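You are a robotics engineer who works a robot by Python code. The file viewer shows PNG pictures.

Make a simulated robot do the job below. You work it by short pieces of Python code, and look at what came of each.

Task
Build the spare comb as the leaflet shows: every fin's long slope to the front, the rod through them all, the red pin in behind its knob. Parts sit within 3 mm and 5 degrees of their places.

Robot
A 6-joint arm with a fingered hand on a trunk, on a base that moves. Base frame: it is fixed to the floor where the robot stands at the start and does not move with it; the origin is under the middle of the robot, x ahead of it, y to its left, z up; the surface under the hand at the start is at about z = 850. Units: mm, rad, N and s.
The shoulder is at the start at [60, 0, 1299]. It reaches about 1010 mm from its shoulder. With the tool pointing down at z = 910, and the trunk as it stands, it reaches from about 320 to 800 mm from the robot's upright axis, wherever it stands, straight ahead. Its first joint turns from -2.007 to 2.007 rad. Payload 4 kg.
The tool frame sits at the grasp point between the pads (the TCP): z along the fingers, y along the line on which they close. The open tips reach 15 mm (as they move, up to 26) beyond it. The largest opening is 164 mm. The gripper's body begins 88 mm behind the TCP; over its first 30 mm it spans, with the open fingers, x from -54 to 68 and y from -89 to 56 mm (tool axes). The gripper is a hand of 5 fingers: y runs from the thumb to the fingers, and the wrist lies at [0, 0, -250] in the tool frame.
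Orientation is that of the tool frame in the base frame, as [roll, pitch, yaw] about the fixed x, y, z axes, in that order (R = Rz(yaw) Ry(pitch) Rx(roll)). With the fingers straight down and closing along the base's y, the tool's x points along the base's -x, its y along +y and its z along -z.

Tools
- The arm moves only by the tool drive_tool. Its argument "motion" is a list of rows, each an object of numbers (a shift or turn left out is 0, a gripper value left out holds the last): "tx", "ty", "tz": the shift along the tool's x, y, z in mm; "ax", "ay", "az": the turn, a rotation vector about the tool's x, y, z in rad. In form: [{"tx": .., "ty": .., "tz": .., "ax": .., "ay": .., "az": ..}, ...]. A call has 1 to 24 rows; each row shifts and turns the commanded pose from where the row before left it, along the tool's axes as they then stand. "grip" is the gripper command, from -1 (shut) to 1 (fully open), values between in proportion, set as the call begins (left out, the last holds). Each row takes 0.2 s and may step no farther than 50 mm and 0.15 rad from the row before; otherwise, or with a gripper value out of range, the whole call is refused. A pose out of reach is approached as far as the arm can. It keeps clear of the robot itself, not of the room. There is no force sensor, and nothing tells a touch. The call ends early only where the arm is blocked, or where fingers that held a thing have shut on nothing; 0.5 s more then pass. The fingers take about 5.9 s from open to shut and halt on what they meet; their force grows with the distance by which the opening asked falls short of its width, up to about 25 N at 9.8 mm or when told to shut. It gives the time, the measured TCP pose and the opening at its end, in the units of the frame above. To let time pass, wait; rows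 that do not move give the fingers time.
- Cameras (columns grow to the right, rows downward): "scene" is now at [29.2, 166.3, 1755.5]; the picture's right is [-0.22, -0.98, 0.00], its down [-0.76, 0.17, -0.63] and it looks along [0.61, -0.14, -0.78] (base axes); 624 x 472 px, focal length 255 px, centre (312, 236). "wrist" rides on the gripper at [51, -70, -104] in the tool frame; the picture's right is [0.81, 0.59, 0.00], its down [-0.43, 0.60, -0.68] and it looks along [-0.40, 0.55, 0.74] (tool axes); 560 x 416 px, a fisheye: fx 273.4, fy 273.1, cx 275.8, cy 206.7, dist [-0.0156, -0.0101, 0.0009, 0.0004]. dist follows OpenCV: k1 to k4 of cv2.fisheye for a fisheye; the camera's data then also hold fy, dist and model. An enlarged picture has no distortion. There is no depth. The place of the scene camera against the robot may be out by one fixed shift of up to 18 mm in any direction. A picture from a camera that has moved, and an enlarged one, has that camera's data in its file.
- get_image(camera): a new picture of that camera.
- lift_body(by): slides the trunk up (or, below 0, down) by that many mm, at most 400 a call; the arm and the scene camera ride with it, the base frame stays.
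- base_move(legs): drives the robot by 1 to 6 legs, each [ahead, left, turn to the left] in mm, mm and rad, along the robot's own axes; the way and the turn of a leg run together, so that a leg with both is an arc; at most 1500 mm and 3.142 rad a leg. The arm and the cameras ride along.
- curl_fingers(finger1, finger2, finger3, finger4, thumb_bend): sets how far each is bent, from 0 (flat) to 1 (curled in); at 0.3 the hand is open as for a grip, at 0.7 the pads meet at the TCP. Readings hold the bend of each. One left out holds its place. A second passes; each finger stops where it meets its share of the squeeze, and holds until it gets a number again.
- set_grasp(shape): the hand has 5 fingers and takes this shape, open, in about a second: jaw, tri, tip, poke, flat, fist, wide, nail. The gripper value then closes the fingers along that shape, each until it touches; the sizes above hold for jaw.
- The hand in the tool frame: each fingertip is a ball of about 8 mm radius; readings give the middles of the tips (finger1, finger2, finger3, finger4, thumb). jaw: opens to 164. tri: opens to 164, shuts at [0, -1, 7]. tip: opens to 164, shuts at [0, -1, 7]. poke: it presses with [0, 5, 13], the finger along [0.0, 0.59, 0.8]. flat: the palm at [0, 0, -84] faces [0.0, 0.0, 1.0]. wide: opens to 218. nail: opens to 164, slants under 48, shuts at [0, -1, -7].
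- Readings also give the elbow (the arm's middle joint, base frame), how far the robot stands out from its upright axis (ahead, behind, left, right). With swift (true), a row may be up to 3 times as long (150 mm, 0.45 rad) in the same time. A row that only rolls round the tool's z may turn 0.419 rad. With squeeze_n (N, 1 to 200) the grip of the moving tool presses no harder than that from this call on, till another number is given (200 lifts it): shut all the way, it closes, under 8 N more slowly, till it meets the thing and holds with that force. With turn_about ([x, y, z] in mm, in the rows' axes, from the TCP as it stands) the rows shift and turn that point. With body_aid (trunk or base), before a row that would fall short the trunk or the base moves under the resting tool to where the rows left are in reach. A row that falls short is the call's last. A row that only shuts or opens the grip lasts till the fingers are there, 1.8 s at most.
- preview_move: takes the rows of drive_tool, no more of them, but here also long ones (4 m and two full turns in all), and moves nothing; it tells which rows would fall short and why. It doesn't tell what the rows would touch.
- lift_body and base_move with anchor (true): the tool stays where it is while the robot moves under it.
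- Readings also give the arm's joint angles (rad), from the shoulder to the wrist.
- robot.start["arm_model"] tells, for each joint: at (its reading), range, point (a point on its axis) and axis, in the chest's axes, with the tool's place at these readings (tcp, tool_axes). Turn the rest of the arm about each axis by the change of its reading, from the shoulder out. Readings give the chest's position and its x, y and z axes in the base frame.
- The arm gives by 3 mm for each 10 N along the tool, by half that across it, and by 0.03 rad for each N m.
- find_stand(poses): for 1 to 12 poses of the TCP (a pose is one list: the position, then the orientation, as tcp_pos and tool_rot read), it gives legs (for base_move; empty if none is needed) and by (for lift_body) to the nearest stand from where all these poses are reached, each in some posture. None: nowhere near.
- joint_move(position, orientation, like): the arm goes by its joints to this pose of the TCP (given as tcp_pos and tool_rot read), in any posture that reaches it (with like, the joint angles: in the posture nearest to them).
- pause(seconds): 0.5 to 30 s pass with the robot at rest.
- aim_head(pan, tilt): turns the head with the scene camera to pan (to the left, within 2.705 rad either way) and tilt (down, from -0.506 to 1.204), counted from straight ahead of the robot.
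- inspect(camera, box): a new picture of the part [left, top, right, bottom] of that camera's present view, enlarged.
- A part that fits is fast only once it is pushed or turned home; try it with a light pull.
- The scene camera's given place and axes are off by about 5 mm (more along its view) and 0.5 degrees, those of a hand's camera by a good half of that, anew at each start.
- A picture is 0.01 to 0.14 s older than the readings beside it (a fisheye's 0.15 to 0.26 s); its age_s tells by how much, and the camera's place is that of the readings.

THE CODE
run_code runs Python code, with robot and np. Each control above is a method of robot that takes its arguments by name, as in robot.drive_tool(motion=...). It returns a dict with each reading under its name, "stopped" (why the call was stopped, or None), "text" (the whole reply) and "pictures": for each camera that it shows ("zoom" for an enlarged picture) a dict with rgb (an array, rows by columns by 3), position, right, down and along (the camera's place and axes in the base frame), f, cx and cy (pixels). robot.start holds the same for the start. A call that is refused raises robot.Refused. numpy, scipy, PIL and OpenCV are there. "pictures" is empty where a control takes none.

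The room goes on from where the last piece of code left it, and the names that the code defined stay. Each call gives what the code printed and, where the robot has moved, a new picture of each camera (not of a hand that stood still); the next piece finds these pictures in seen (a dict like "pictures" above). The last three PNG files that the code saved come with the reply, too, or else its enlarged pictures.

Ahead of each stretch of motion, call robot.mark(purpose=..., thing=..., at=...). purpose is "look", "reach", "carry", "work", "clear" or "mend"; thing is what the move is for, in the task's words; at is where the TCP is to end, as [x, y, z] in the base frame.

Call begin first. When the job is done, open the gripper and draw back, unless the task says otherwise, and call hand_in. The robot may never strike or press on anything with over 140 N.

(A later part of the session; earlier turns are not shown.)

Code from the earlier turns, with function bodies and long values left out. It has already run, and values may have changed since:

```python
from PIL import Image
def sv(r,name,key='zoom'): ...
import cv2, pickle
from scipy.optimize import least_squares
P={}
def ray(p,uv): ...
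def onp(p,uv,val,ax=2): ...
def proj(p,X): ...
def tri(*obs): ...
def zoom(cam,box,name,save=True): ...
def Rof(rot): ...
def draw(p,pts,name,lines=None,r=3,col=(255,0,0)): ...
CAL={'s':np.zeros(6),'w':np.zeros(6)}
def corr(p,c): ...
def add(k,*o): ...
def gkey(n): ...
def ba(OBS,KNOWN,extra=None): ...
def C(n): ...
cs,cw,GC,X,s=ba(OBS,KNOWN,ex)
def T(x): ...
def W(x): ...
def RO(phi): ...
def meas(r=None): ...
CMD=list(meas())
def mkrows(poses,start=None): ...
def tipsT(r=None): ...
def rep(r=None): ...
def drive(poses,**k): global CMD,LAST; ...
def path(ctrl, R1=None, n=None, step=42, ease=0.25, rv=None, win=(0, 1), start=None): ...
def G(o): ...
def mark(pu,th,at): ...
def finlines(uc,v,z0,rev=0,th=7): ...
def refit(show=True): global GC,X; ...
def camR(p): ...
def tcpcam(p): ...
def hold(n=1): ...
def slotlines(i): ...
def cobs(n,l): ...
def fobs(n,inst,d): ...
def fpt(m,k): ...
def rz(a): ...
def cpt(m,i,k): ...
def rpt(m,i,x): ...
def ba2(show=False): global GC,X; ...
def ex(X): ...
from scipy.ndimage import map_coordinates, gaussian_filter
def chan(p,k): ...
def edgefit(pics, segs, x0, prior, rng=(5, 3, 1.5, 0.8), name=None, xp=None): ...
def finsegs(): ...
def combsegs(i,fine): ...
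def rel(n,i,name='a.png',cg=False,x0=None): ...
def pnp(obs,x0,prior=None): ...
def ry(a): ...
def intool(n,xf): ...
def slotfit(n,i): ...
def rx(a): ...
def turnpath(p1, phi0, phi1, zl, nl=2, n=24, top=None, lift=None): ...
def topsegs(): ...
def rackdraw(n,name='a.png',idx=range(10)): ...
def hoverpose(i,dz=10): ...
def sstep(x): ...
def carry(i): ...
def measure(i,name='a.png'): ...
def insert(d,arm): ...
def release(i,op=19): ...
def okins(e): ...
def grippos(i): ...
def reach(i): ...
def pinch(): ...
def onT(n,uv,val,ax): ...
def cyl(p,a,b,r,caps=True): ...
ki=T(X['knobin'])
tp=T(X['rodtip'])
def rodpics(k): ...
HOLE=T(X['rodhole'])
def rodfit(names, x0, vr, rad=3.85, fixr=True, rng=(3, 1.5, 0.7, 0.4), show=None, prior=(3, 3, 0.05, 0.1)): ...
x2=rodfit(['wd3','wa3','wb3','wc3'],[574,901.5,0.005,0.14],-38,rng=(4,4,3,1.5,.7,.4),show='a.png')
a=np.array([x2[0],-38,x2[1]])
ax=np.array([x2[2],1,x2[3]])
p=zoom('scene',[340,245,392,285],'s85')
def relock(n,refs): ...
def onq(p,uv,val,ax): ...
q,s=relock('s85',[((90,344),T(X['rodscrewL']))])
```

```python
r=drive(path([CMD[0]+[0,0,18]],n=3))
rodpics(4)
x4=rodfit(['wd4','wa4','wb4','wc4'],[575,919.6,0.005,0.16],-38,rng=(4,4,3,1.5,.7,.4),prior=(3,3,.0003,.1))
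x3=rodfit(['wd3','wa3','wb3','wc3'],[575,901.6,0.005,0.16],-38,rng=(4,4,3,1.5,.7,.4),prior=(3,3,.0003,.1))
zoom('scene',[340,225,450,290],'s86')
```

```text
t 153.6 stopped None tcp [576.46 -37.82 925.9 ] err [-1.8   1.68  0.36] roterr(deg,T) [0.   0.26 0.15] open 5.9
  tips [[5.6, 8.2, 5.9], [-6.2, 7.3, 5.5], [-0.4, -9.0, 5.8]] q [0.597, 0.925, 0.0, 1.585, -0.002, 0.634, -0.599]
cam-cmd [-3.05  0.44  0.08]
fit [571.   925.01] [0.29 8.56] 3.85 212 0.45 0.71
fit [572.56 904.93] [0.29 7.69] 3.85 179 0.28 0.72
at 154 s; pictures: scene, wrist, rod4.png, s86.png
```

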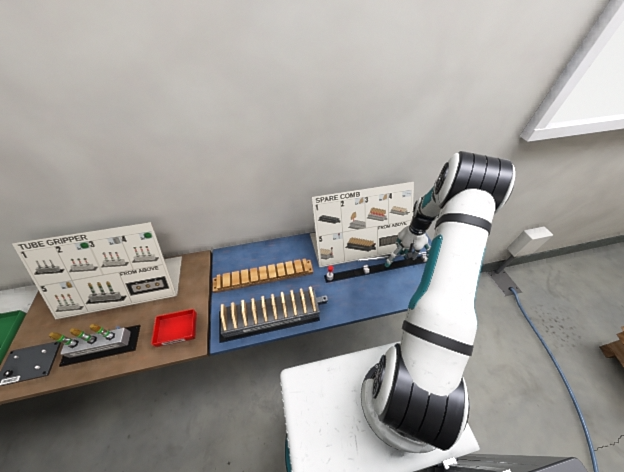

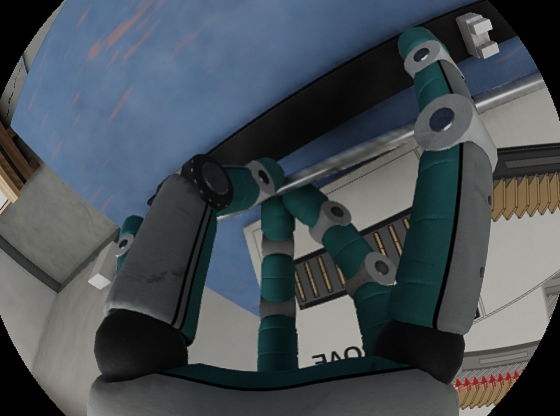

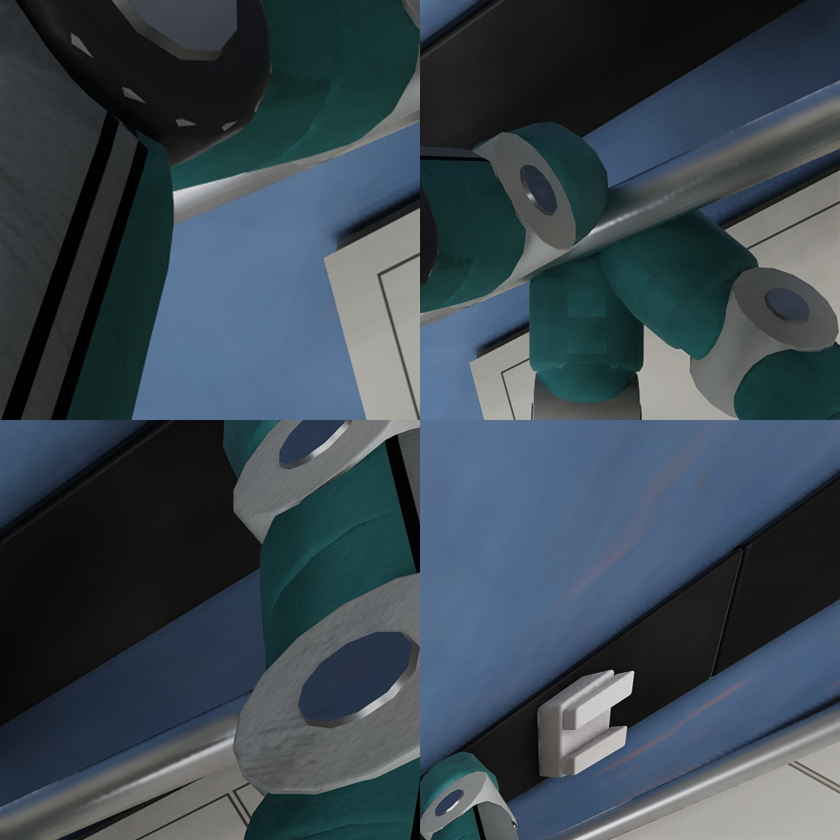

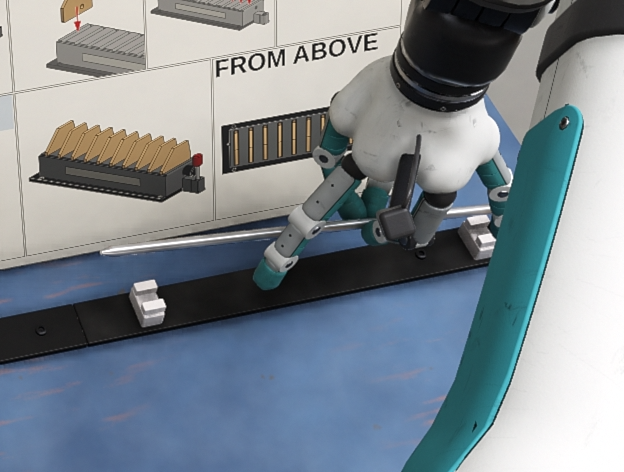

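```python
r=robot.pause(seconds=2); LAST=r; rep()
rodpics(5)
a=P['wc4']['rgb'].astype(float);b=P['wc5']['rgb'].astype(float)
for col in (400,500,550):
    for im in (P['wc3']['rgb'].astype(float),a,b):
        g_=gaussian_filter(np.gradient(im[340:520,col-3:col+4,0].mean(1)),1); j=np.argmax(g_); print(col,340+j+0.5*(g_[j-1]-g_[j+1])/(g_[j-1]-2*g_[j]+g_[j+1]),end='; ')
    print()
```

```text
t 155.6 stopped None tcp [575.37 -38.32 925.4 ] err [-2.89  1.18 -0.14] roterr(deg,T) [0.   0.32 0.15] open 5.9
  tips [[5.6, 8.2, 5.9], [-6.2, 7.3, 5.5], [-0.2, -9.5, 6.0]] q [0.597, 0.925, 0.0, 1.585, -0.002, 0.635, -0.6]
cam-cmd [-2.91  0.33 -0.38]
400 509.5185071980024; 400 472.30488451968796; 400 473.79883739241956; 
500 461.31221402827595; 500 464.916508951036; 500 399.8146827900594; 
550 457.353011605921; 550 493.2161750500166; 550 373.4683553768827;
at 156 s; pictures: scene, wrist, rod5.png
```

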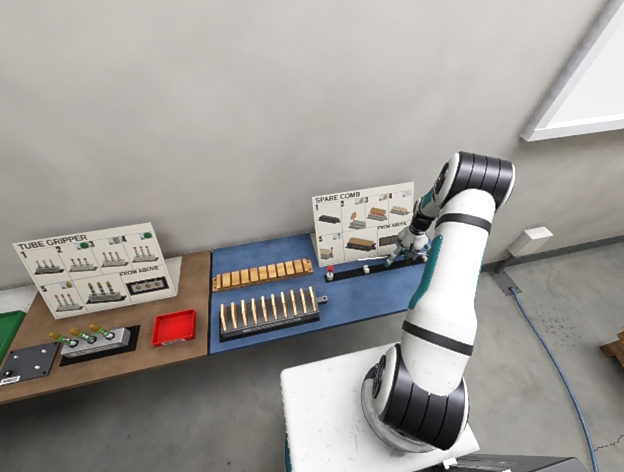

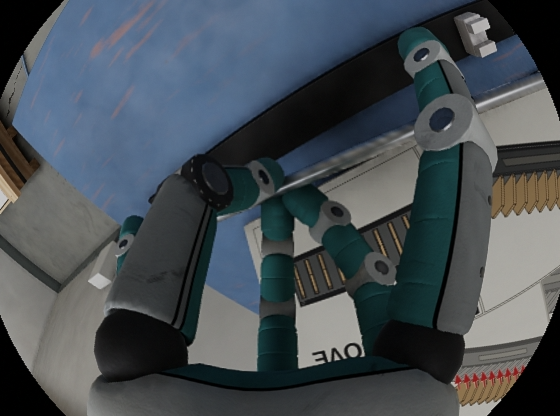

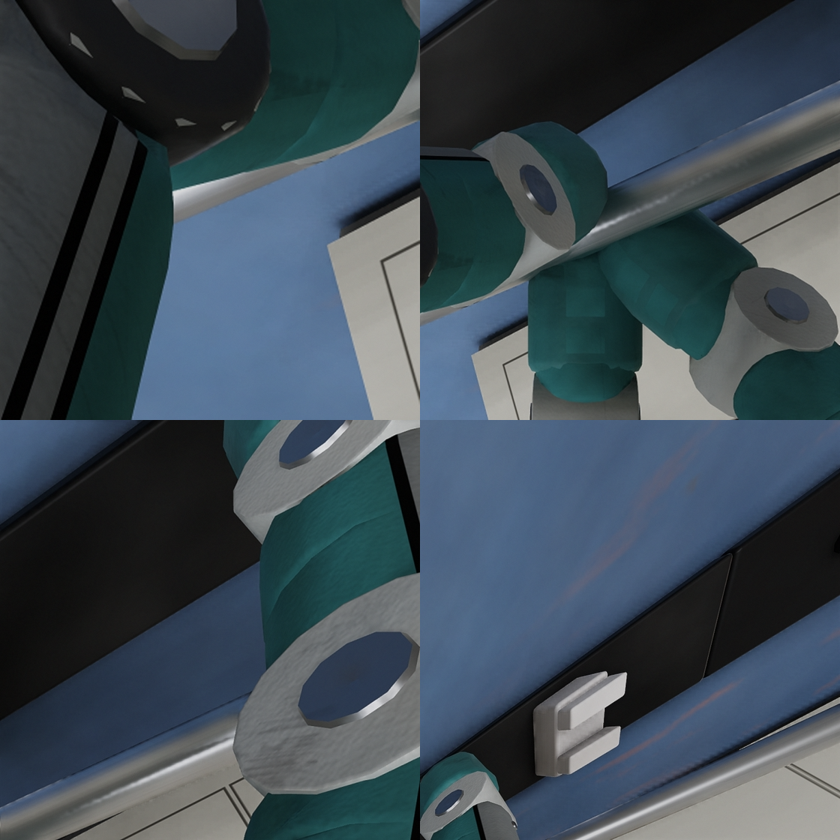

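```python
g=CMD[0].copy()
Rt=rx(-10.3)@RO(np.pi/2+0.002)
GP=np.array([0,-0.7,5.6]); BH=np.array([-1.7,1.0,1.0])
tg=HOLE+[-0.6,-208-14,0]-Rt@GP-BH
ps=path([g+[-45,30,8],tg+[0,-60,22],tg],Rt,n=14,ease=0.35,win=(0,0.45))
pv=robot.preview_move(motion=mkrows(ps))['text'];print(pv);assert 'every row' in pv
r=drive(ps)
r=robot.pause(seconds=0.5); LAST=r; rep()
rodpics(6)
zoom('scene',[295,275,347,315],'s87')
zoom('scene',[300,240,420,330],'s88')
```

```text
every row is in reach
fingertips at the last pose, as now bent (base frame): [[507.0, 11.0, 879.0], [506.0, -79.0, 893.0], [501.0, -90.0, 895.0], [433.0, -148.0, 911.0], [487.0, -77.0, 894.0]]
t 159.5 stopped None tcp [486.23 134.01 899.4 ] err [-0.14  1.35  0.53] roterr(deg,T) [-0.07  0.39 -0.15] open 5.7
  tips [[5.6, 8.2, 5.9], [-6.2, 7.3, 5.5], [-0.2, -9.5, 6.0]] q [0.272, 0.747, 0.0, 2.164, -0.764, 0.253, 0.468]
t 160.0 stopped None tcp [485.86 133.62 899.2 ] err [-0.51  0.96  0.33] roterr(deg,T) [-0.07  0.39 -0.15] open 5.9
  tips [[5.6, 8.2, 5.9], [-6.2, 7.3, 5.5], [-0.2, -9.5, 6.0]] q [0.274, 0.749, 0.0, 2.164, -0.766, 0.251, 0.469]
cam-cmd [-1.89  0.56  0.29]
at 160 s; pictures: scene, wrist, rod6.png, s87.png, s88.png
```

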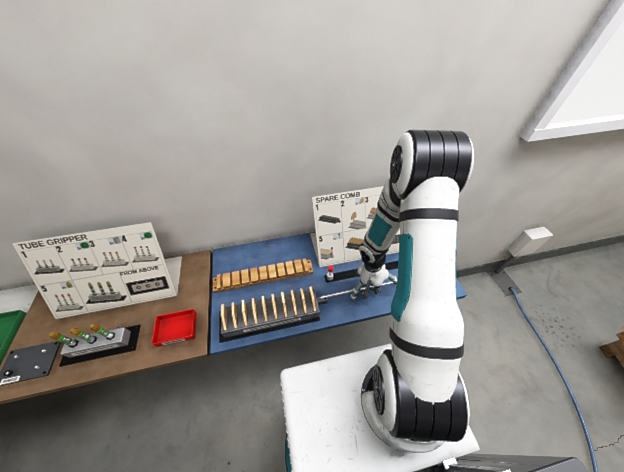

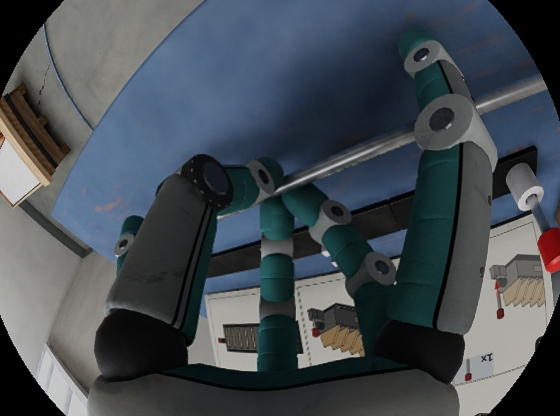

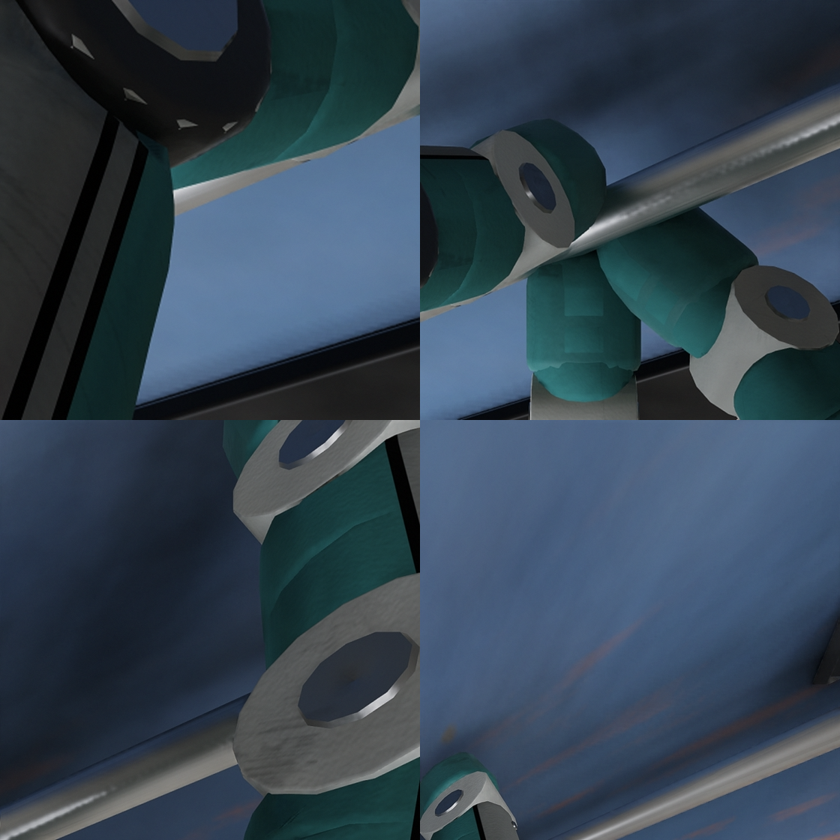

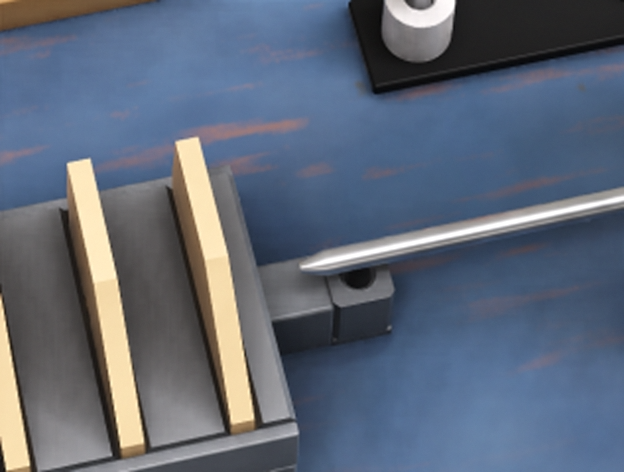

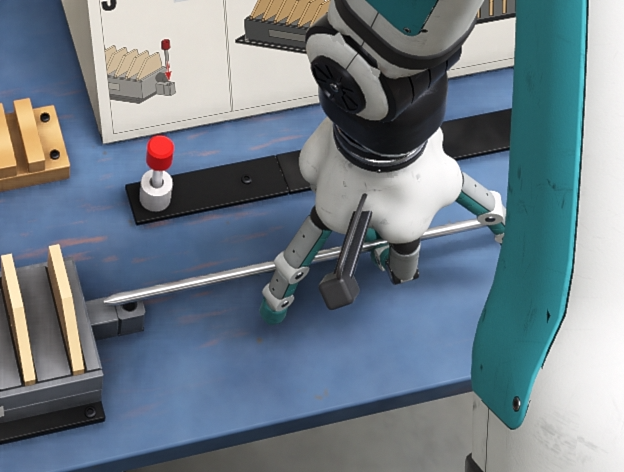

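```python
print({k:P['wc6'][k] for k in ('f','cx','cy')})
p=corr(P['wc6'],CAL['w']);print((proj(p,W([HOLE,HOLE-[0,14,0]]))-[p['cx'],p['cy']])/p['f'])
p=zoom('wrist',[520,0,560,200],'w89');print({k:p[k] for k in ('f','cx','cy')})
```

```text
{'f': 357.4, 'cx': -206.6, 'cy': 766.3}
[[ 8.45 -3.61]
 [ 5.87 -2.53]]
{'f': 265.6, 'cx': -9.6, 'cy': 569.2}
at 160 s; pictures: w89.png
```

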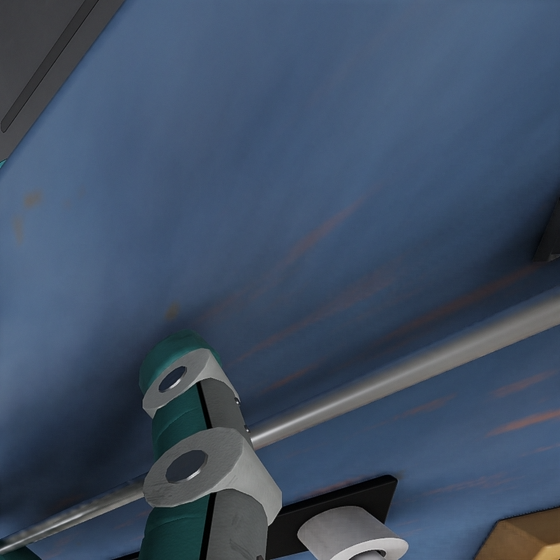

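```python
pc,Rc=tcpcam(P['wa6']); a0=pc+Rc@GP; print(a0)
wf=corr(robot.get_image(camera='wrist')['pictures']['wrist'],CAL['w'])
names=[]
for j,v in enumerate([16,30,45,60,72,108,125,145]):
    c=proj(wf,W(a0+[0,v,0]))[0]; c[0]=min(c[0],535)
    zoom('wrist',[c[0]-25,c[1]-25,c[0]+25,c[1]+25],'wr%d'%j,False); names.append('wr%d'%j)
def strip(names,a,ax,vs,ts):
    p0=corr(P[names[0]],CAL['w']);ax=np.array(ax,float);ax/=np.linalg.norm(ax);o=T(p0['position'])-a;o-=ax*(o@ax);e1=o/np.linalg.norm(o);e2=np.cross(ax,e1)
    Q=a+vs[None,:,None]*ax+ts[:,None,None]*e2; out=np.zeros(Q.shape);n=np.zeros(Q.shape[:2])
    for nm in names:
        p=corr(P[nm],CAL['w']);uv=proj(p,W(Q.reshape(-1,3))).reshape(*Q.shape[:2],2)
        ok=((uv>1)&(uv<558)).all(2).all(0)[None,:]*np.ones(Q.shape[:2])
        for c in range(3): out[...,c]+=ok*map_coordinates(p['rgb'][...,c].astype(float),[uv[...,1]-.5,uv[...,0]-.5],order=1)
        n+=ok
    return out/np.maximum(n,1)[...,None],e1,e2,np.linalg.norm(o)
vs=np.arange(0,165,0.2);ts=np.arange(-7,7,0.025)
im,e1,e2,dd=strip(names,a0,[0,1,0],vs,ts);print(e1,e2,dd,[P[n]['f'] for n in names])
Image.fromarray(np.clip(im*1.5,0,255).astype(np.uint8)).save('a.png')
zoom('scene',[308,288,334,308],'s89')
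```

```text
[483.75 132.22 893.65]
[-0.58  0.    0.81] [ 0.81 -0.    0.58] 120.23415178837483 [2089.1, 2089.1, 2089.1, 2089.1, 1964.1, 1045.5, 329.1, 349.9]
at 160 s; pictures: a.png, s89.png
```

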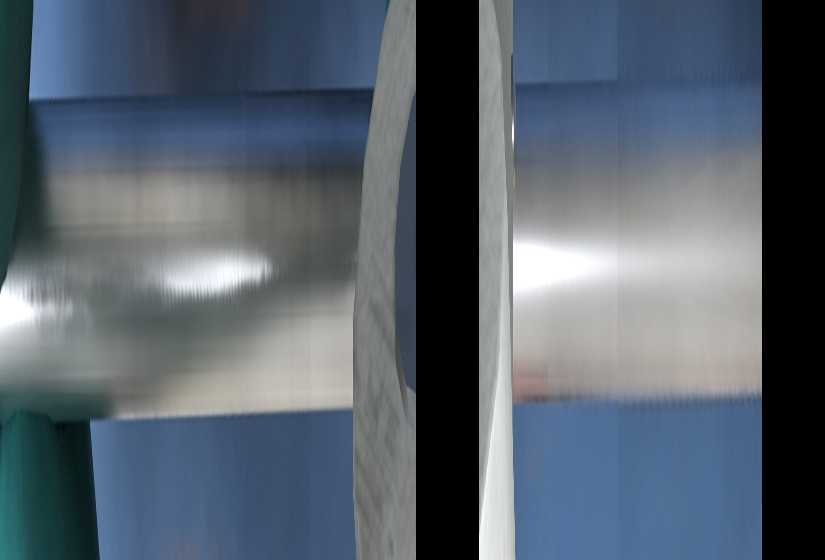

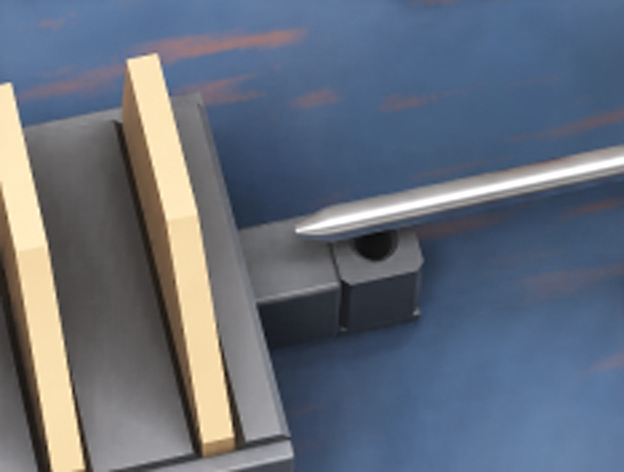

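```python
def edges(nm,a,v0,v1,step=6,tA=(-5.6,-4.0),tB=(2.4,3.9),ax=(0,1,0)):
    out=[]
    for v in np.arange(v0,v1-step+.01,step):
        im,e1,e2,dd=strip([nm],a,ax,np.arange(v,v+step,0.1),ts)
        if (im.sum((0,2))==0).any(): continue
        pr=im.mean(1);gr=np.linalg.norm(np.gradient(pr,axis=0),axis=1);e=[]
        for lo,hi in(tA,tB):
            m=(ts>lo)&(ts<hi);g_=gaussian_filter(gr,1.5)*m;j=np.argmax(g_);w=np.clip(g_-0.4*g_[j],0,None)*(abs(np.arange(len(ts))-j)<12);e+=[(w*ts).sum()/w.sum(),g_[j]]
        out.append((v+step/2,e[0],e[2],e[2]-e[0],e[1],e[3]))
    return out
for j,v in enumerate([108,114,120,128]):
    c=proj(wf,W(a0+[0,v,0]))[0]
    zoom('wrist',[c[0]-14,c[1]-14,c[0]+14,c[1]+14],'ws%d'%j,False)
E=edges('wr1',a0,23,41)+edges('wr2',a0,35,57)+edges('wr3',a0,50,69)+edges('wr4',a0,62,69)+edges('wr5',a0,104,123)+edges('ws0',a0,104,116)+edges('ws1',a0,107,121)+edges('ws2',a0,113,127)+edges('ws3',a0,120,139)+edges('wr7',a0,104,152,12)
np.set_printoptions(precision=3);E=np.array(E);print(E);np.set_printoptions(precision=2)
```

```text
[[ 26.     -4.609   3.455   8.063   4.216  11.822]
 [ 32.     -4.622   3.433   8.054   2.425  14.054]
 [ 38.     -4.28    3.395   7.675   2.187  16.54 ]
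 [ 38.     -4.264   3.397   7.661   2.245  16.802]
 [ 44.     -4.263   3.359   7.623   1.965  17.554]
 [ 50.     -4.669   3.318   7.987   2.73   17.803]
 [ 53.     -4.699   3.301   8.      4.357  17.56 ]
 [ 59.     -4.732   3.262   7.994   5.545  17.295]
 [ 65.     -4.782   3.223   8.005   8.569  15.841]
 [107.     -4.939   2.946   7.885   6.788   5.857]
 [113.     -4.965   2.925   7.891   6.916   6.596]
 [119.     -4.993   2.891   7.884   7.656   4.98 ]
 [107.     -4.95    3.028   7.979  10.173   7.164]
 [110.     -4.969   2.997   7.966   9.145   8.385]
 [116.     -4.998   2.95    7.948   9.135   6.436]
 [116.     -4.984   2.959   7.943   8.376   6.399]
 [122.     -5.012   2.932   7.944   8.347   5.886]
 [123.     -5.036   2.894   7.93    6.583   6.108]
 [129.     -5.062   2.889   7.951   5.628   9.301]
 [134.     -4.738   2.921   7.659   1.255   5.471]
 [146.     -4.835   2.867   7.703   1.507   7.001]]
at 160 s; pictures: 253_zoom.png, 254_zoom.png, 255_zoom.png
```

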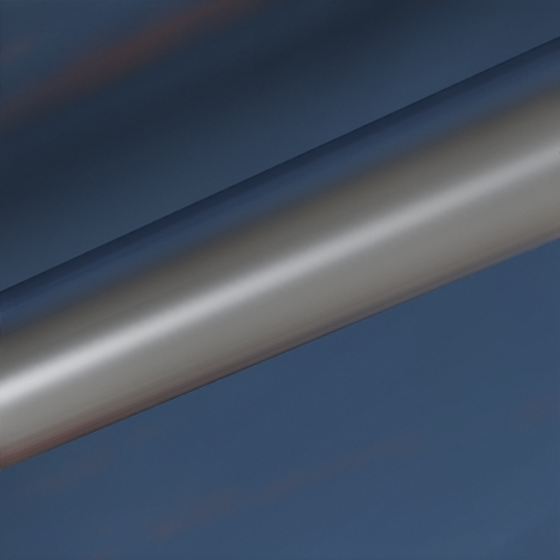

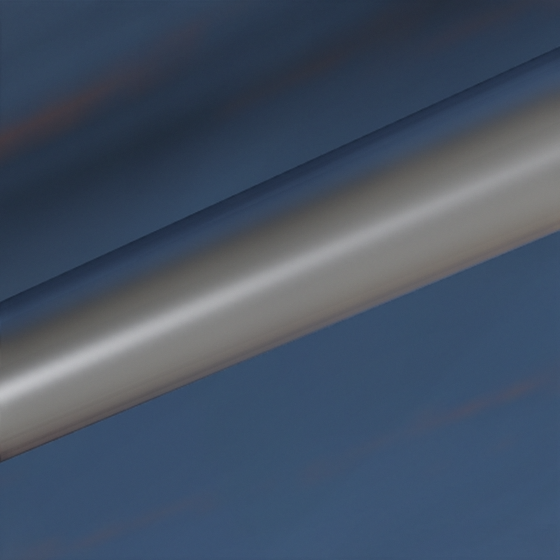

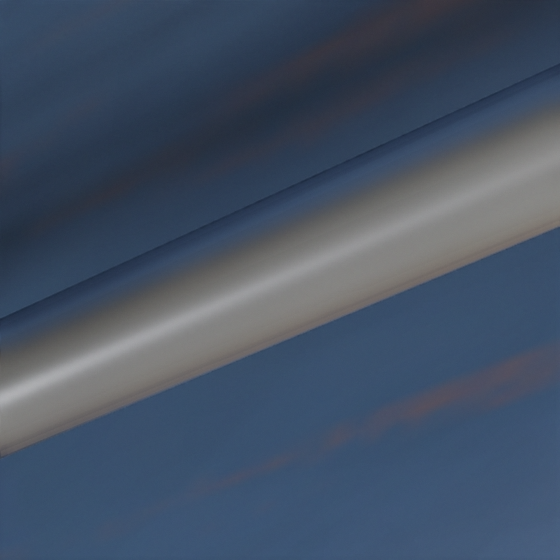

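```python
def ortho(p,z,us,vs_):
    Q=np.stack([*np.meshgrid(us,vs_,indexing='ij'),np.full((len(us),len(vs_)),z)],-1)
    uv=proj(p,W(Q.reshape(-1,3))).reshape(len(us),len(vs_),2).astype(np.float32)
    return cv2.remap(p['rgb'],uv[...,0],uv[...,1],cv2.INTER_CUBIC)
us=np.arange(520,430,-0.15);vs_=np.arange(375,290,-0.15)
def lock(n):
    A=ortho(C('s10'),878.1,us,vs_);Bm=ortho(corr(P[n],CAL['s']),878.1,us,vs_)
    ed=lambda im:np.hypot(*np.gradient(gaussian_filter(im.astype(float)[...,2]-im.astype(float)[...,0]*0.5,2))).astype(np.float32)
    i0,i1,j0,j1=265,420,150,470
    res=cv2.matchTemplate(ed(Bm)[i0-40:i1+40,j0-40:j1+40],ed(A)[i0:i1,j0:j1],cv2.TM_CCOEFF_NORMED);k=np.unravel_index(res.argmax(),res.shape)
    sh=-0.15*(np.array(k)-40.);print('shift',sh,res.max())
    q=corr(P[n],CAL['s']);q['position']=q['position']-W([sh[0],sh[1],0]);Bm=ortho(q,878.1,us,vs_)
    Image.fromarray(np.hstack([(A//2+Bm//2),Bm])).save('b.png');return q
q=lock('s87')
for z in (888,891,894.4,897): print(onq(q,(299,267),z,2))
draw(q,None,'a.png',cyl(q,HOLE,HOLE-[0,120,0],4.7))
q=lock('s89')
for z in (888,891,894.4,897): print(onq(q,(294,231),z,2))
print(HOLE)
p=zoom('wrist',[480,140,560,230],'w90',False);p=corr(p,CAL['w']);draw(p,[X['holder'],X['plateRodFL'],X['pintop']],'c.png',cyl(p,T(X['holder']),T(X['holder'])-[0,0,23],12))
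```

```text
shift [ 0.6 -1.5] 0.94423467
[487.08 339.44 888.  ]
[485.67 339.87 891.  ]
[484.09 340.36 894.4 ]
[482.87 340.74 897.  ]
shift [ 0.6 -1.5] 0.9427645
[486.86 339.58 888.  ]
[485.46 340.02 891.  ]
[483.87 340.5  894.4 ]
[482.65 340.88 897.  ]
[484.57 354.66 894.36]
at 160 s; pictures: a.png, b.png, c.png
```

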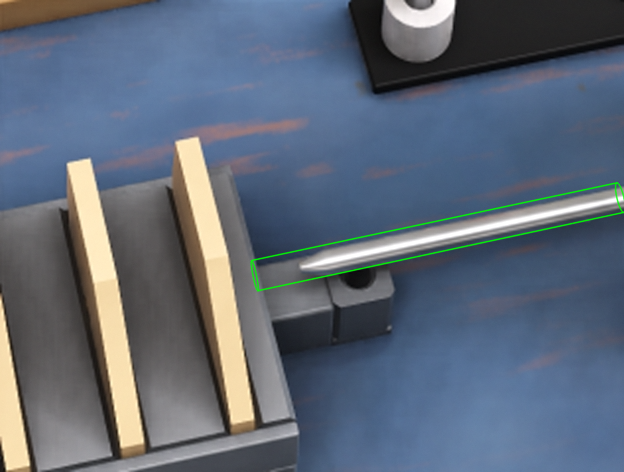

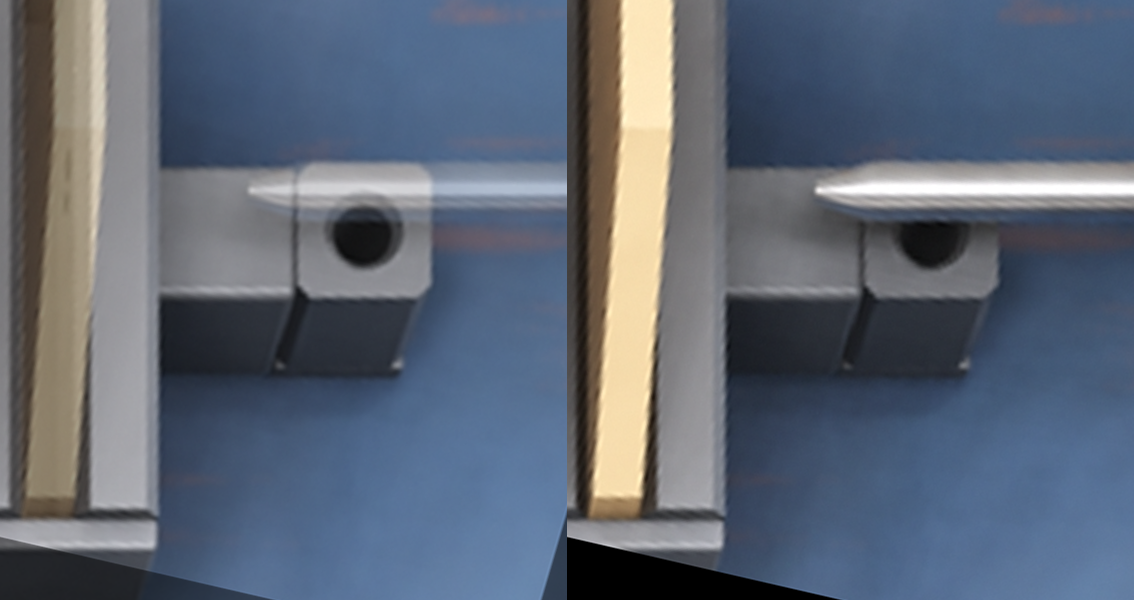

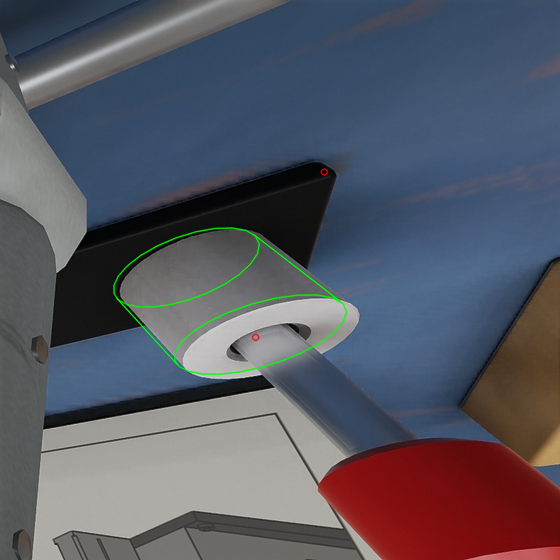

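```python
g,Rg=CMD[0].copy(),CMD[1].copy()
Q=rz(np.radians(0.08))@rx(0.55)
mark('work','rod',g+[0,95,0])
ps=[(g+[0,dv,0],Q@Rg) for dv in (2,6,11,16,21)]
r=drive(ps)
rodpics(7)
zoom('scene',[295,275,347,315],'s91')
```

```text
t 161.3 stopped stopped in row 5: the held thing left the tool; the commanded pose is now the measured one tcp [483.78 155.66 899.1 ] err [-2.59  2.    0.23] roterr(deg,T) [-0.05  0.45 -0.18] open 0.0
  tips [[6.4, 4.1, 9.7], [-6.2, 3.9, 11.3], [-0.4, -6.3, 7.6]] q [0.229, 0.74, 0.0, 2.18, -0.745, 0.25, 0.494]
time: 161.3
tcp_pos: [504.6, -60.4, 899.1]
tool_rot: [-3.134, 0.171, 1.138]
opening: 0.0
shape: tri
bend: [0.0, 0.68, 0.68, 0.01, 0.7]
fingertips: [[110.3, -36.1, -9.3], [6.4, 4.1, 9.7], [-6.2, 3.9, 11.3], [-110.4, -35.7, -10.1], [-0.4, -6.3, 7.6]]
joint angles: [0.229, 0.74, 0.0, 2.18, -0.745, 0.25, 0.494]
elbow: [423.6, 53.8, 1535.0]
joints allow a turn about the tool's z of: [2.443, -3.491]
trunk travel left (down, up): [-827.0, 163.0]
robot x, y, heading: [160.0, 245.6, -0.438]
stands out: [503.0, 312.0, 314.0, 308.0]
chest position: [160.3, 245.6, 1297.7]
chest axes: [[0.9059, -0.4235, -0.0014], [0.4235, 0.9059, -0.0005], [0.0015, -0.0001, 1.0]]
head pan, tilt: [-0.22, 0.892]
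stopped in row 5: the held thing left the tool; the commanded pose is now the measured one
cam-cmd [-1.18  0.93 -0.14]
at 161 s; pictures: scene, wrist, rod7.png, s91.png
```

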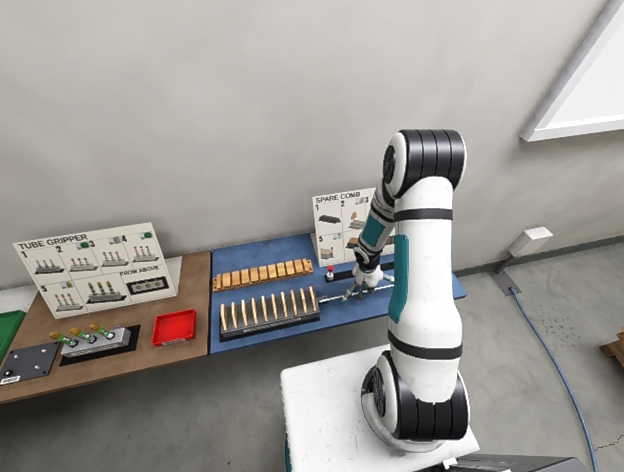

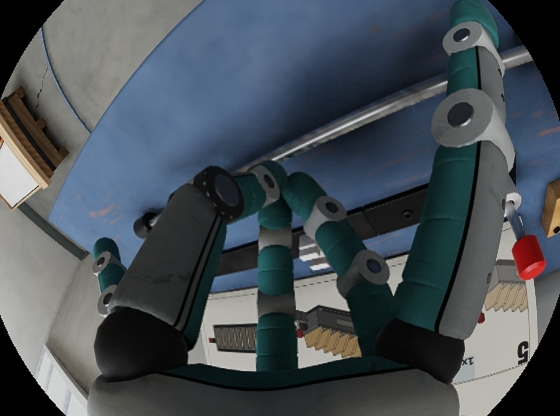

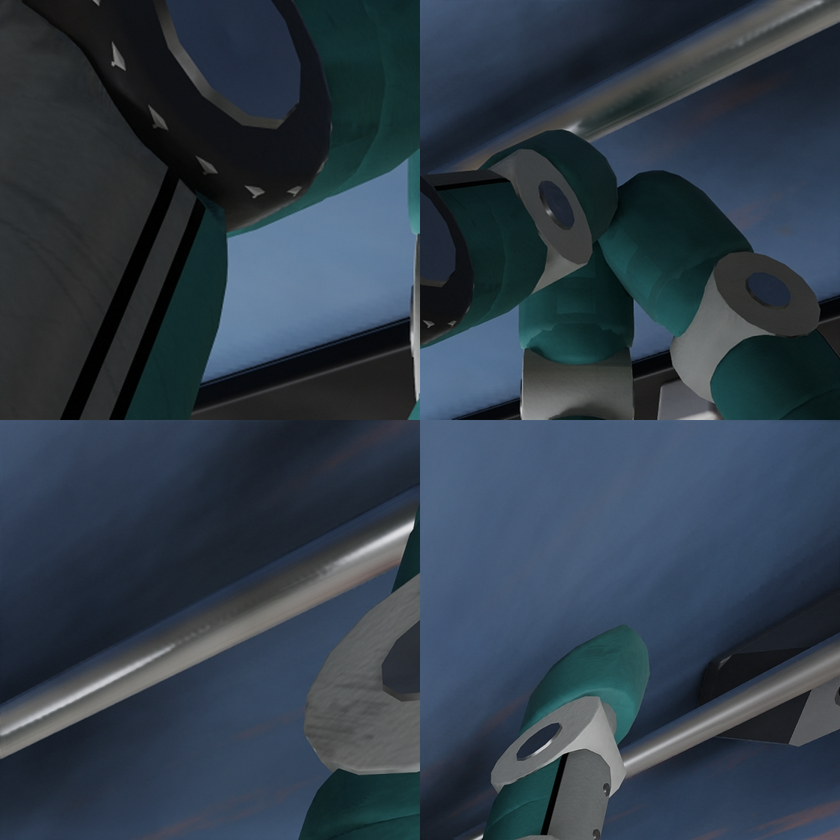

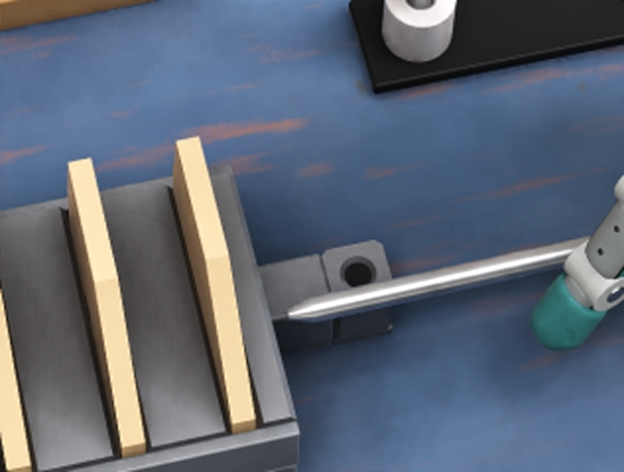

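```python
r=robot.pause(seconds=0.5); LAST=r; rep()
zoom('scene',[295,275,347,315],'s92')
zoom('scene',[300,240,420,330],'s93')
zoom('wrist',[115,185,195,260],'w93')
rodpics(8)
```

```text
t 161.8 stopped None tcp [483.9  155.38 899.  ] err [-2.47  1.73  0.13] roterr(deg,T) [-0.05  0.45 -0.18] open 0.0
  tips [[7.2, 6.3, 8.0], [-5.7, 5.3, 10.6], [-0.3, -4.9, 7.3]] q [0.229, 0.74, 0.0, 2.178, -0.744, 0.25, 0.492]
cam-cmd [-1.08  0.69 -0.28]
at 162 s; pictures: scene, wrist, s93.png, w93.png, rod8.png
```

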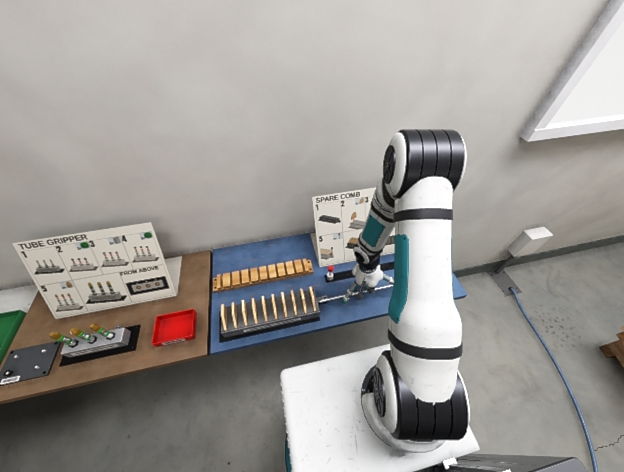

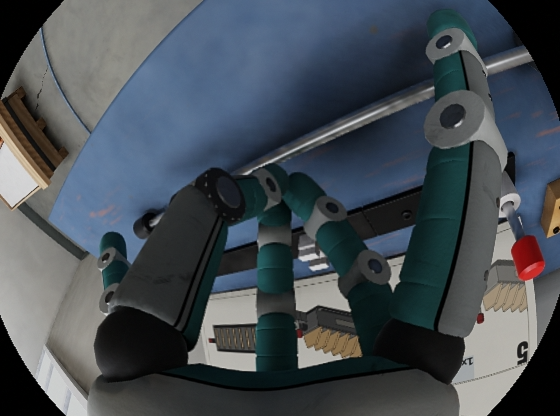

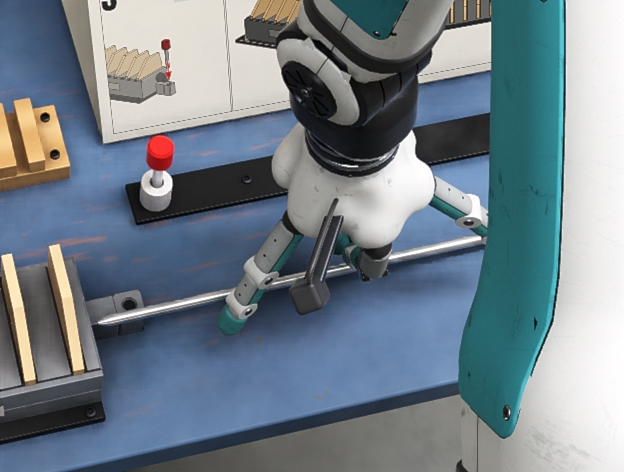

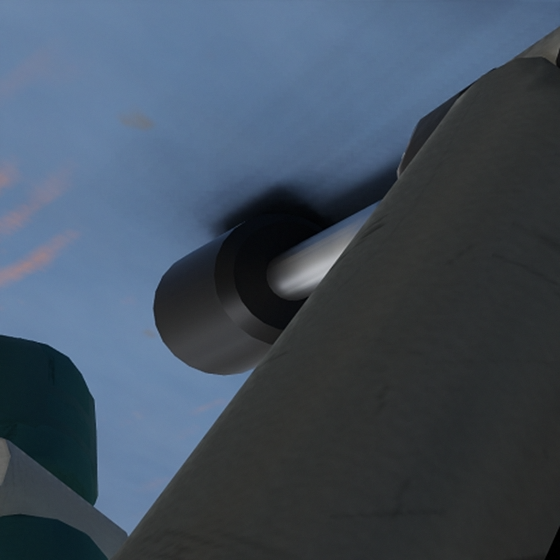

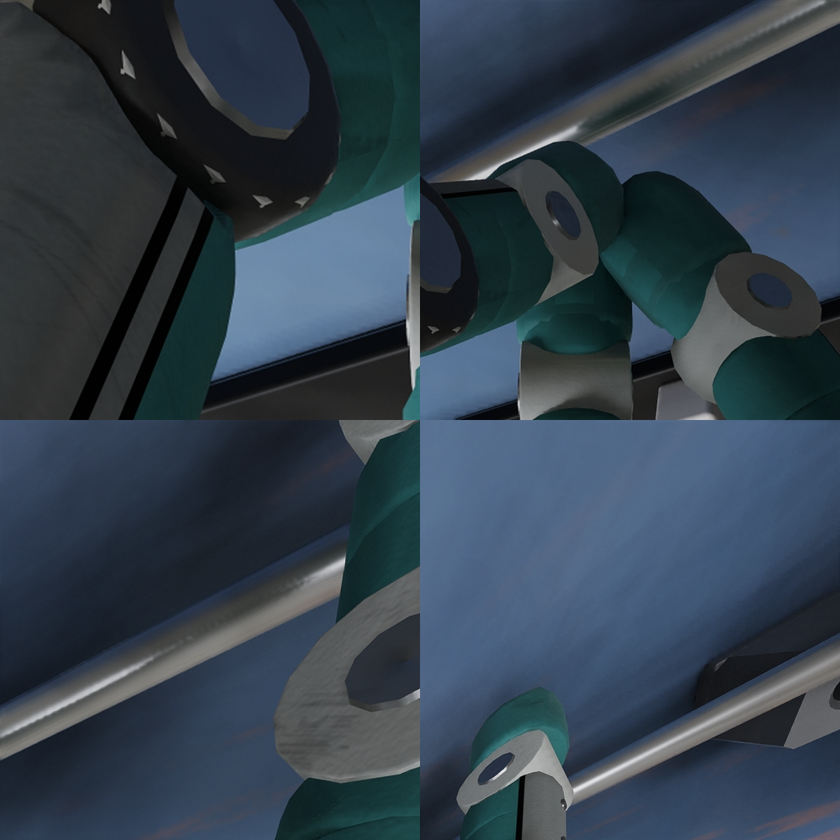

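View /workdir/runs/start0/s92.png

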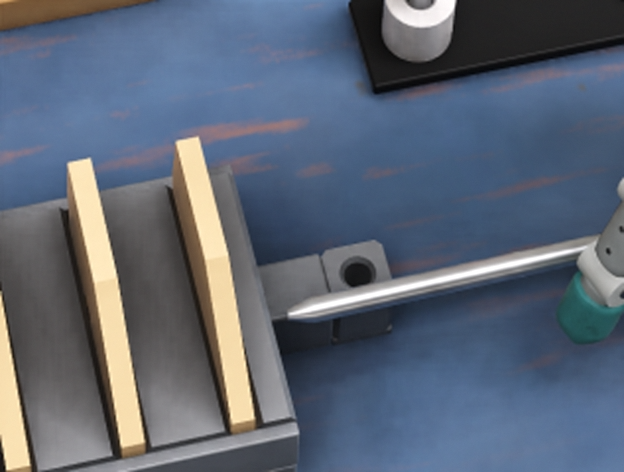

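```python
zoom('wrist',[470,150,560,290],'w94')
zoom('wrist',[190,185,430,330],'w95')
zoom('wrist',[490,35,540,85],'w96')
print({k:P['w96'][k] for k in('f','cx','cy')})
```

```text
{'f': 374.4, 'cx': -243.0, 'cy': 802.7}
at 162 s; pictures: w94.png, w95.png, w96.png
```

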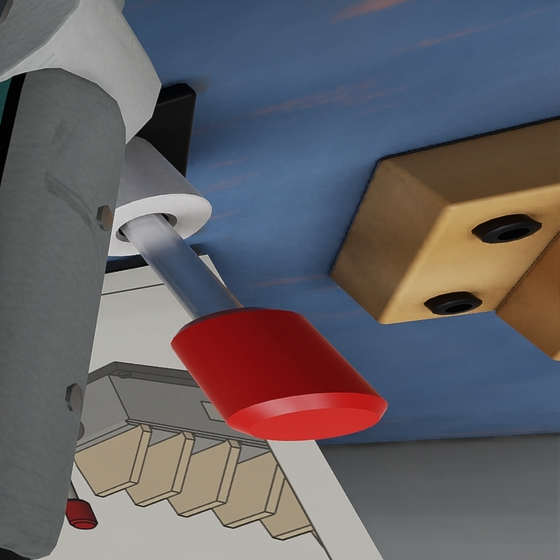

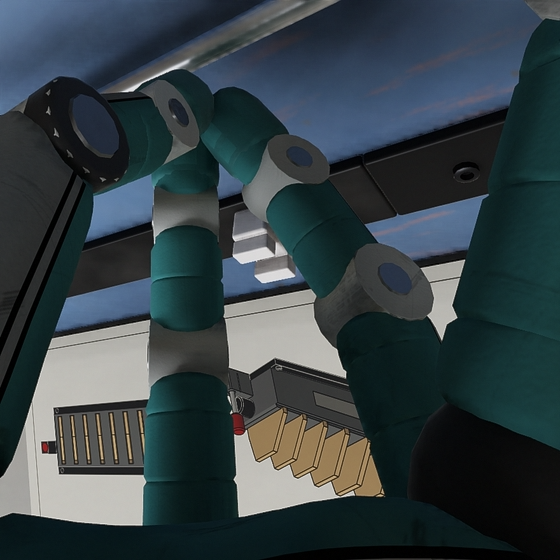

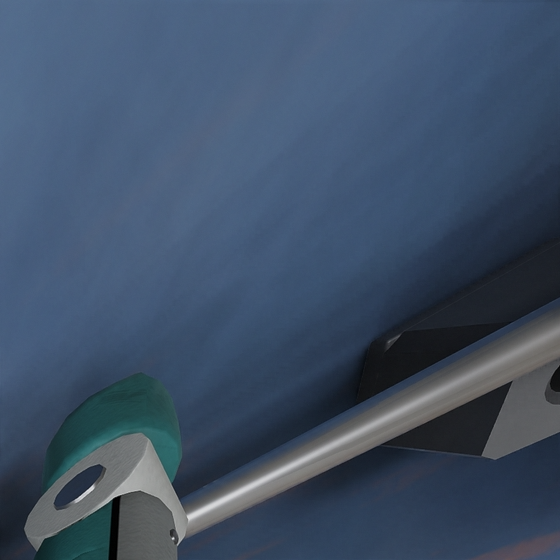

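```python
LUG={k:onT('w69',uv,878.12,2) for k,uv in dict(a=(115,181),b=(114,207),c=(209,95),d=(234,98),e=(321,214),f=(319,243),g=(226,322),h=(204,319)).items()};print(LUG)
def lockw(refs,ps_=1.2,rs=0.002):
    def res(c): 
        r=[]
        for n,uv,x in refs:
            o,d=ray(corr(P[n],CAL['w']+c),uv); w=W(x)-o; r.append((w-d*(w@d))/0.4)
        return np.r_[np.concatenate(r),c/([ps_]*3+[rs]*3)]
    s=least_squares(res,np.zeros(6),x_scale=[1,1,1,.01,.01,.01]); n=refs[0][0]
    print('lock: shift(T)',T(camR(P[n])@s.x[:3]),'rot',np.degrees(T(camR(P[n])@s.x[3:])),'res',np.linalg.norm(s.fun[:-6].reshape(-1,3),axis=1)*0.4)
    GC[gkey(n)]=s.x
XT={k:T(v) for k,v in X.items()}
lockw([('w94',(509,233),XT['rscrewF']),('w94',(455,306),XT['rscrewB']),('w94',(448,205),XT['rackFR']),('w94',(381,323),XT['rackBR']),('w94',(305,419),XT['pintop']),('w94',(150,222),XT['holder']),('w94',(208,254),XT['leafBL']),('w95',(467,175),XT['rodscrewL']),('w96',(482,456),LUG['a']),('w96',(497,459),LUG['b'])])
print('rack bottom',onT('w94',(379,159),613.2,0),onT('w94',(329,273),671.9,0),onT('w94',(379,159),333.9,1))
q=lock('s92')
for z in (880,882,884): print('tip',onq(q,(287,316),z,2),'mid',onq(q,(560,254),z-4,2))
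for z in (861,863,865): print('knob',onT('w93',(289,277),z,2))
```

```text
{'a': array([492.34, 310.68, 878.12]), 'b': array([494.55, 312.64, 878.12]), 'c': array([476.63, 310.93, 878.12]), 'd': array([474.43, 312.94, 878.12]), 'e': array([474.23, 328.77, 878.12]), 'f': array([476.62, 331.15, 878.12]), 'g': array([492.67, 330.99, 878.12]), 'h': array([494.73, 328.99, 878.12])}
lock: shift(T) [-0.4  -1.31 -0.1 ] rot [-0.02 -0.03  0.04] res [0.45 0.29 0.79 0.14 0.79 1.28 0.38 0.75 0.45 0.41]
rack bottom [613.2  334.12 851.46] [671.9  334.48 850.73] [612.82 333.9  851.72]
shift [ 1.35 -1.5 ] 0.515971
tip [474.69 346.12 880.  ] mid [477.54 254.89 876.  ]
tip [473.79 346.4  882.  ] mid [476.64 255.36 878.  ]
tip [472.89 346.67 884.  ] mid [475.74 255.84 880.  ]
knob [484.59  -3.89 861.  ]
knob [483.51  -0.44 863.  ]
knob [482.42   3.   865.  ]
at 162 s; pictures: b.png
```

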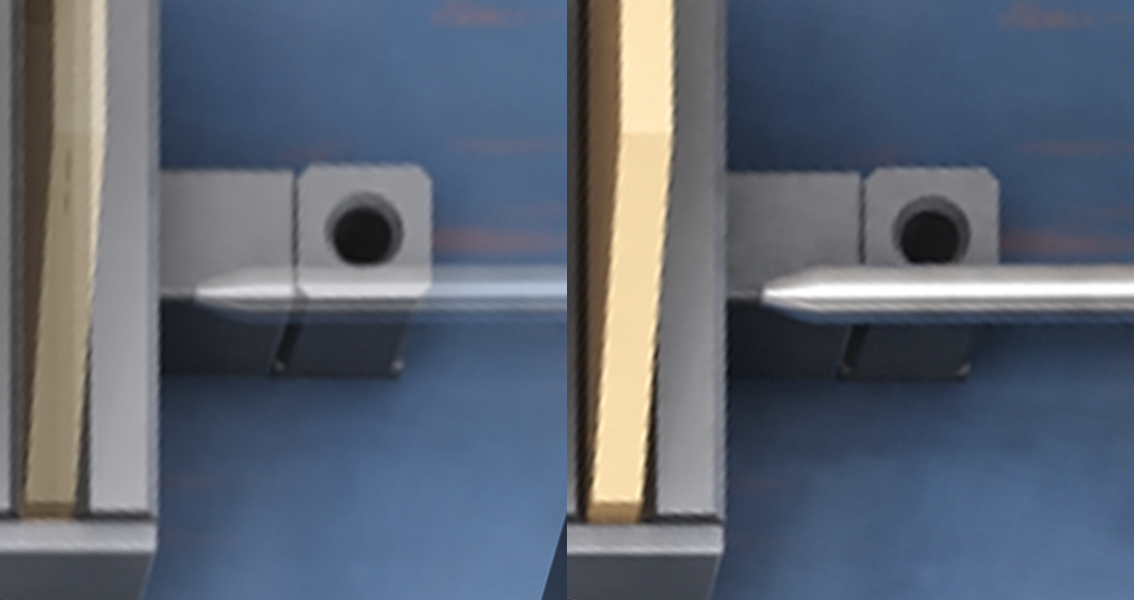

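```python
def strip(names,a,ax,vs,ts):
    p0=C(names[0]);ax=np.array(ax,float);ax/=np.linalg.norm(ax);o=T(p0['position'])-a;o-=ax*(o@ax);e1=o/np.linalg.norm(o);e2=np.cross(ax,e1)
    Q=a+vs[None,:,None]*ax+ts[:,None,None]*e2; out=np.zeros(Q.shape);n=np.zeros(Q.shape[:2])
    for nm in names:
        p=C(nm);uv=proj(p,W(Q.reshape(-1,3))).reshape(*Q.shape[:2],2)
        ok=((uv>1)&(uv<558)).all(2).all(0)[None,:]*np.ones(Q.shape[:2])
        for c in range(3): out[...,c]+=ok*map_coordinates(p['rgb'][...,c].astype(float),[uv[...,1]-.5,uv[...,0]-.5],order=1)
        n+=ok
    return out/np.maximum(n,1)[...,None],e1,e2,np.linalg.norm(o)
def rodzooms(tag,a,ax,vl):
    pf=robot.get_image(camera='wrist')['pictures']['wrist'];P['wfull']=pf;pf=C('wfull');names=[];ax=np.array(ax)/np.linalg.norm(ax)
    for j,v in enumerate(vl):
        c=proj(pf,W(a+v*ax))[0];h=25 if c[0]<450 else 14
        if c[0]+h>560 or c[1]-h<0: continue
        zoom('wrist',[c[0]-h,c[1]-h,c[0]+h,c[1]+h],'w%s%d'%(tag,j),False);names.append('w%s%d'%(tag,j))
    return names
A=np.array([483.4,0,863.3]);Bt=np.array([474.3,346.4,884.2]);axr=(Bt-A)/np.linalg.norm(Bt-A);a1=A+axr*150
n1=rodzooms('t',a1,axr,[-5,10,25,40,55,70,85,125,135,145,155])
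im,e1,e2,dd=strip(n1,a1,axr,np.arange(-15,170,.2),ts);print(e1,e2,dd)
Image.fromarray(np.clip(im*1.5,0,255).astype(np.uint8)).save('a.png')
lockw([('w90',(268,341),XT['holder']),('w90',(336,175),XT['plateRodFL']),('w89',(398,479),XT['plateRodFL']),('w90',(458,409),np.array([671.9,334.2,851.2])),('w90',(555,260),np.array([613.2,334.1,851.5]))])
im,e1,e2,dd=strip(['wr%d'%j for j in range(5)]+['ws%d'%j for j in range(4)],a0,[0,1,0],np.arange(-15,170,.2),ts);print(e1,e2,dd)
Image.fromarray(np.clip(im*1.5,0,255).astype(np.uint8)).save('b.png')
```

```text
[-0.48 -0.07  0.87] [ 0.87 -0.01  0.49] 130.70100006861784
lock: shift(T) [ 0.35 -0.65 -1.46] rot [-0.05  0.08  0.01] res [0.15 0.25 0.43 0.49 0.31]
[-0.59  0.    0.81] [ 0.81 -0.    0.59] 118.85086211216611
at 162 s; pictures: a.png, b.png
```

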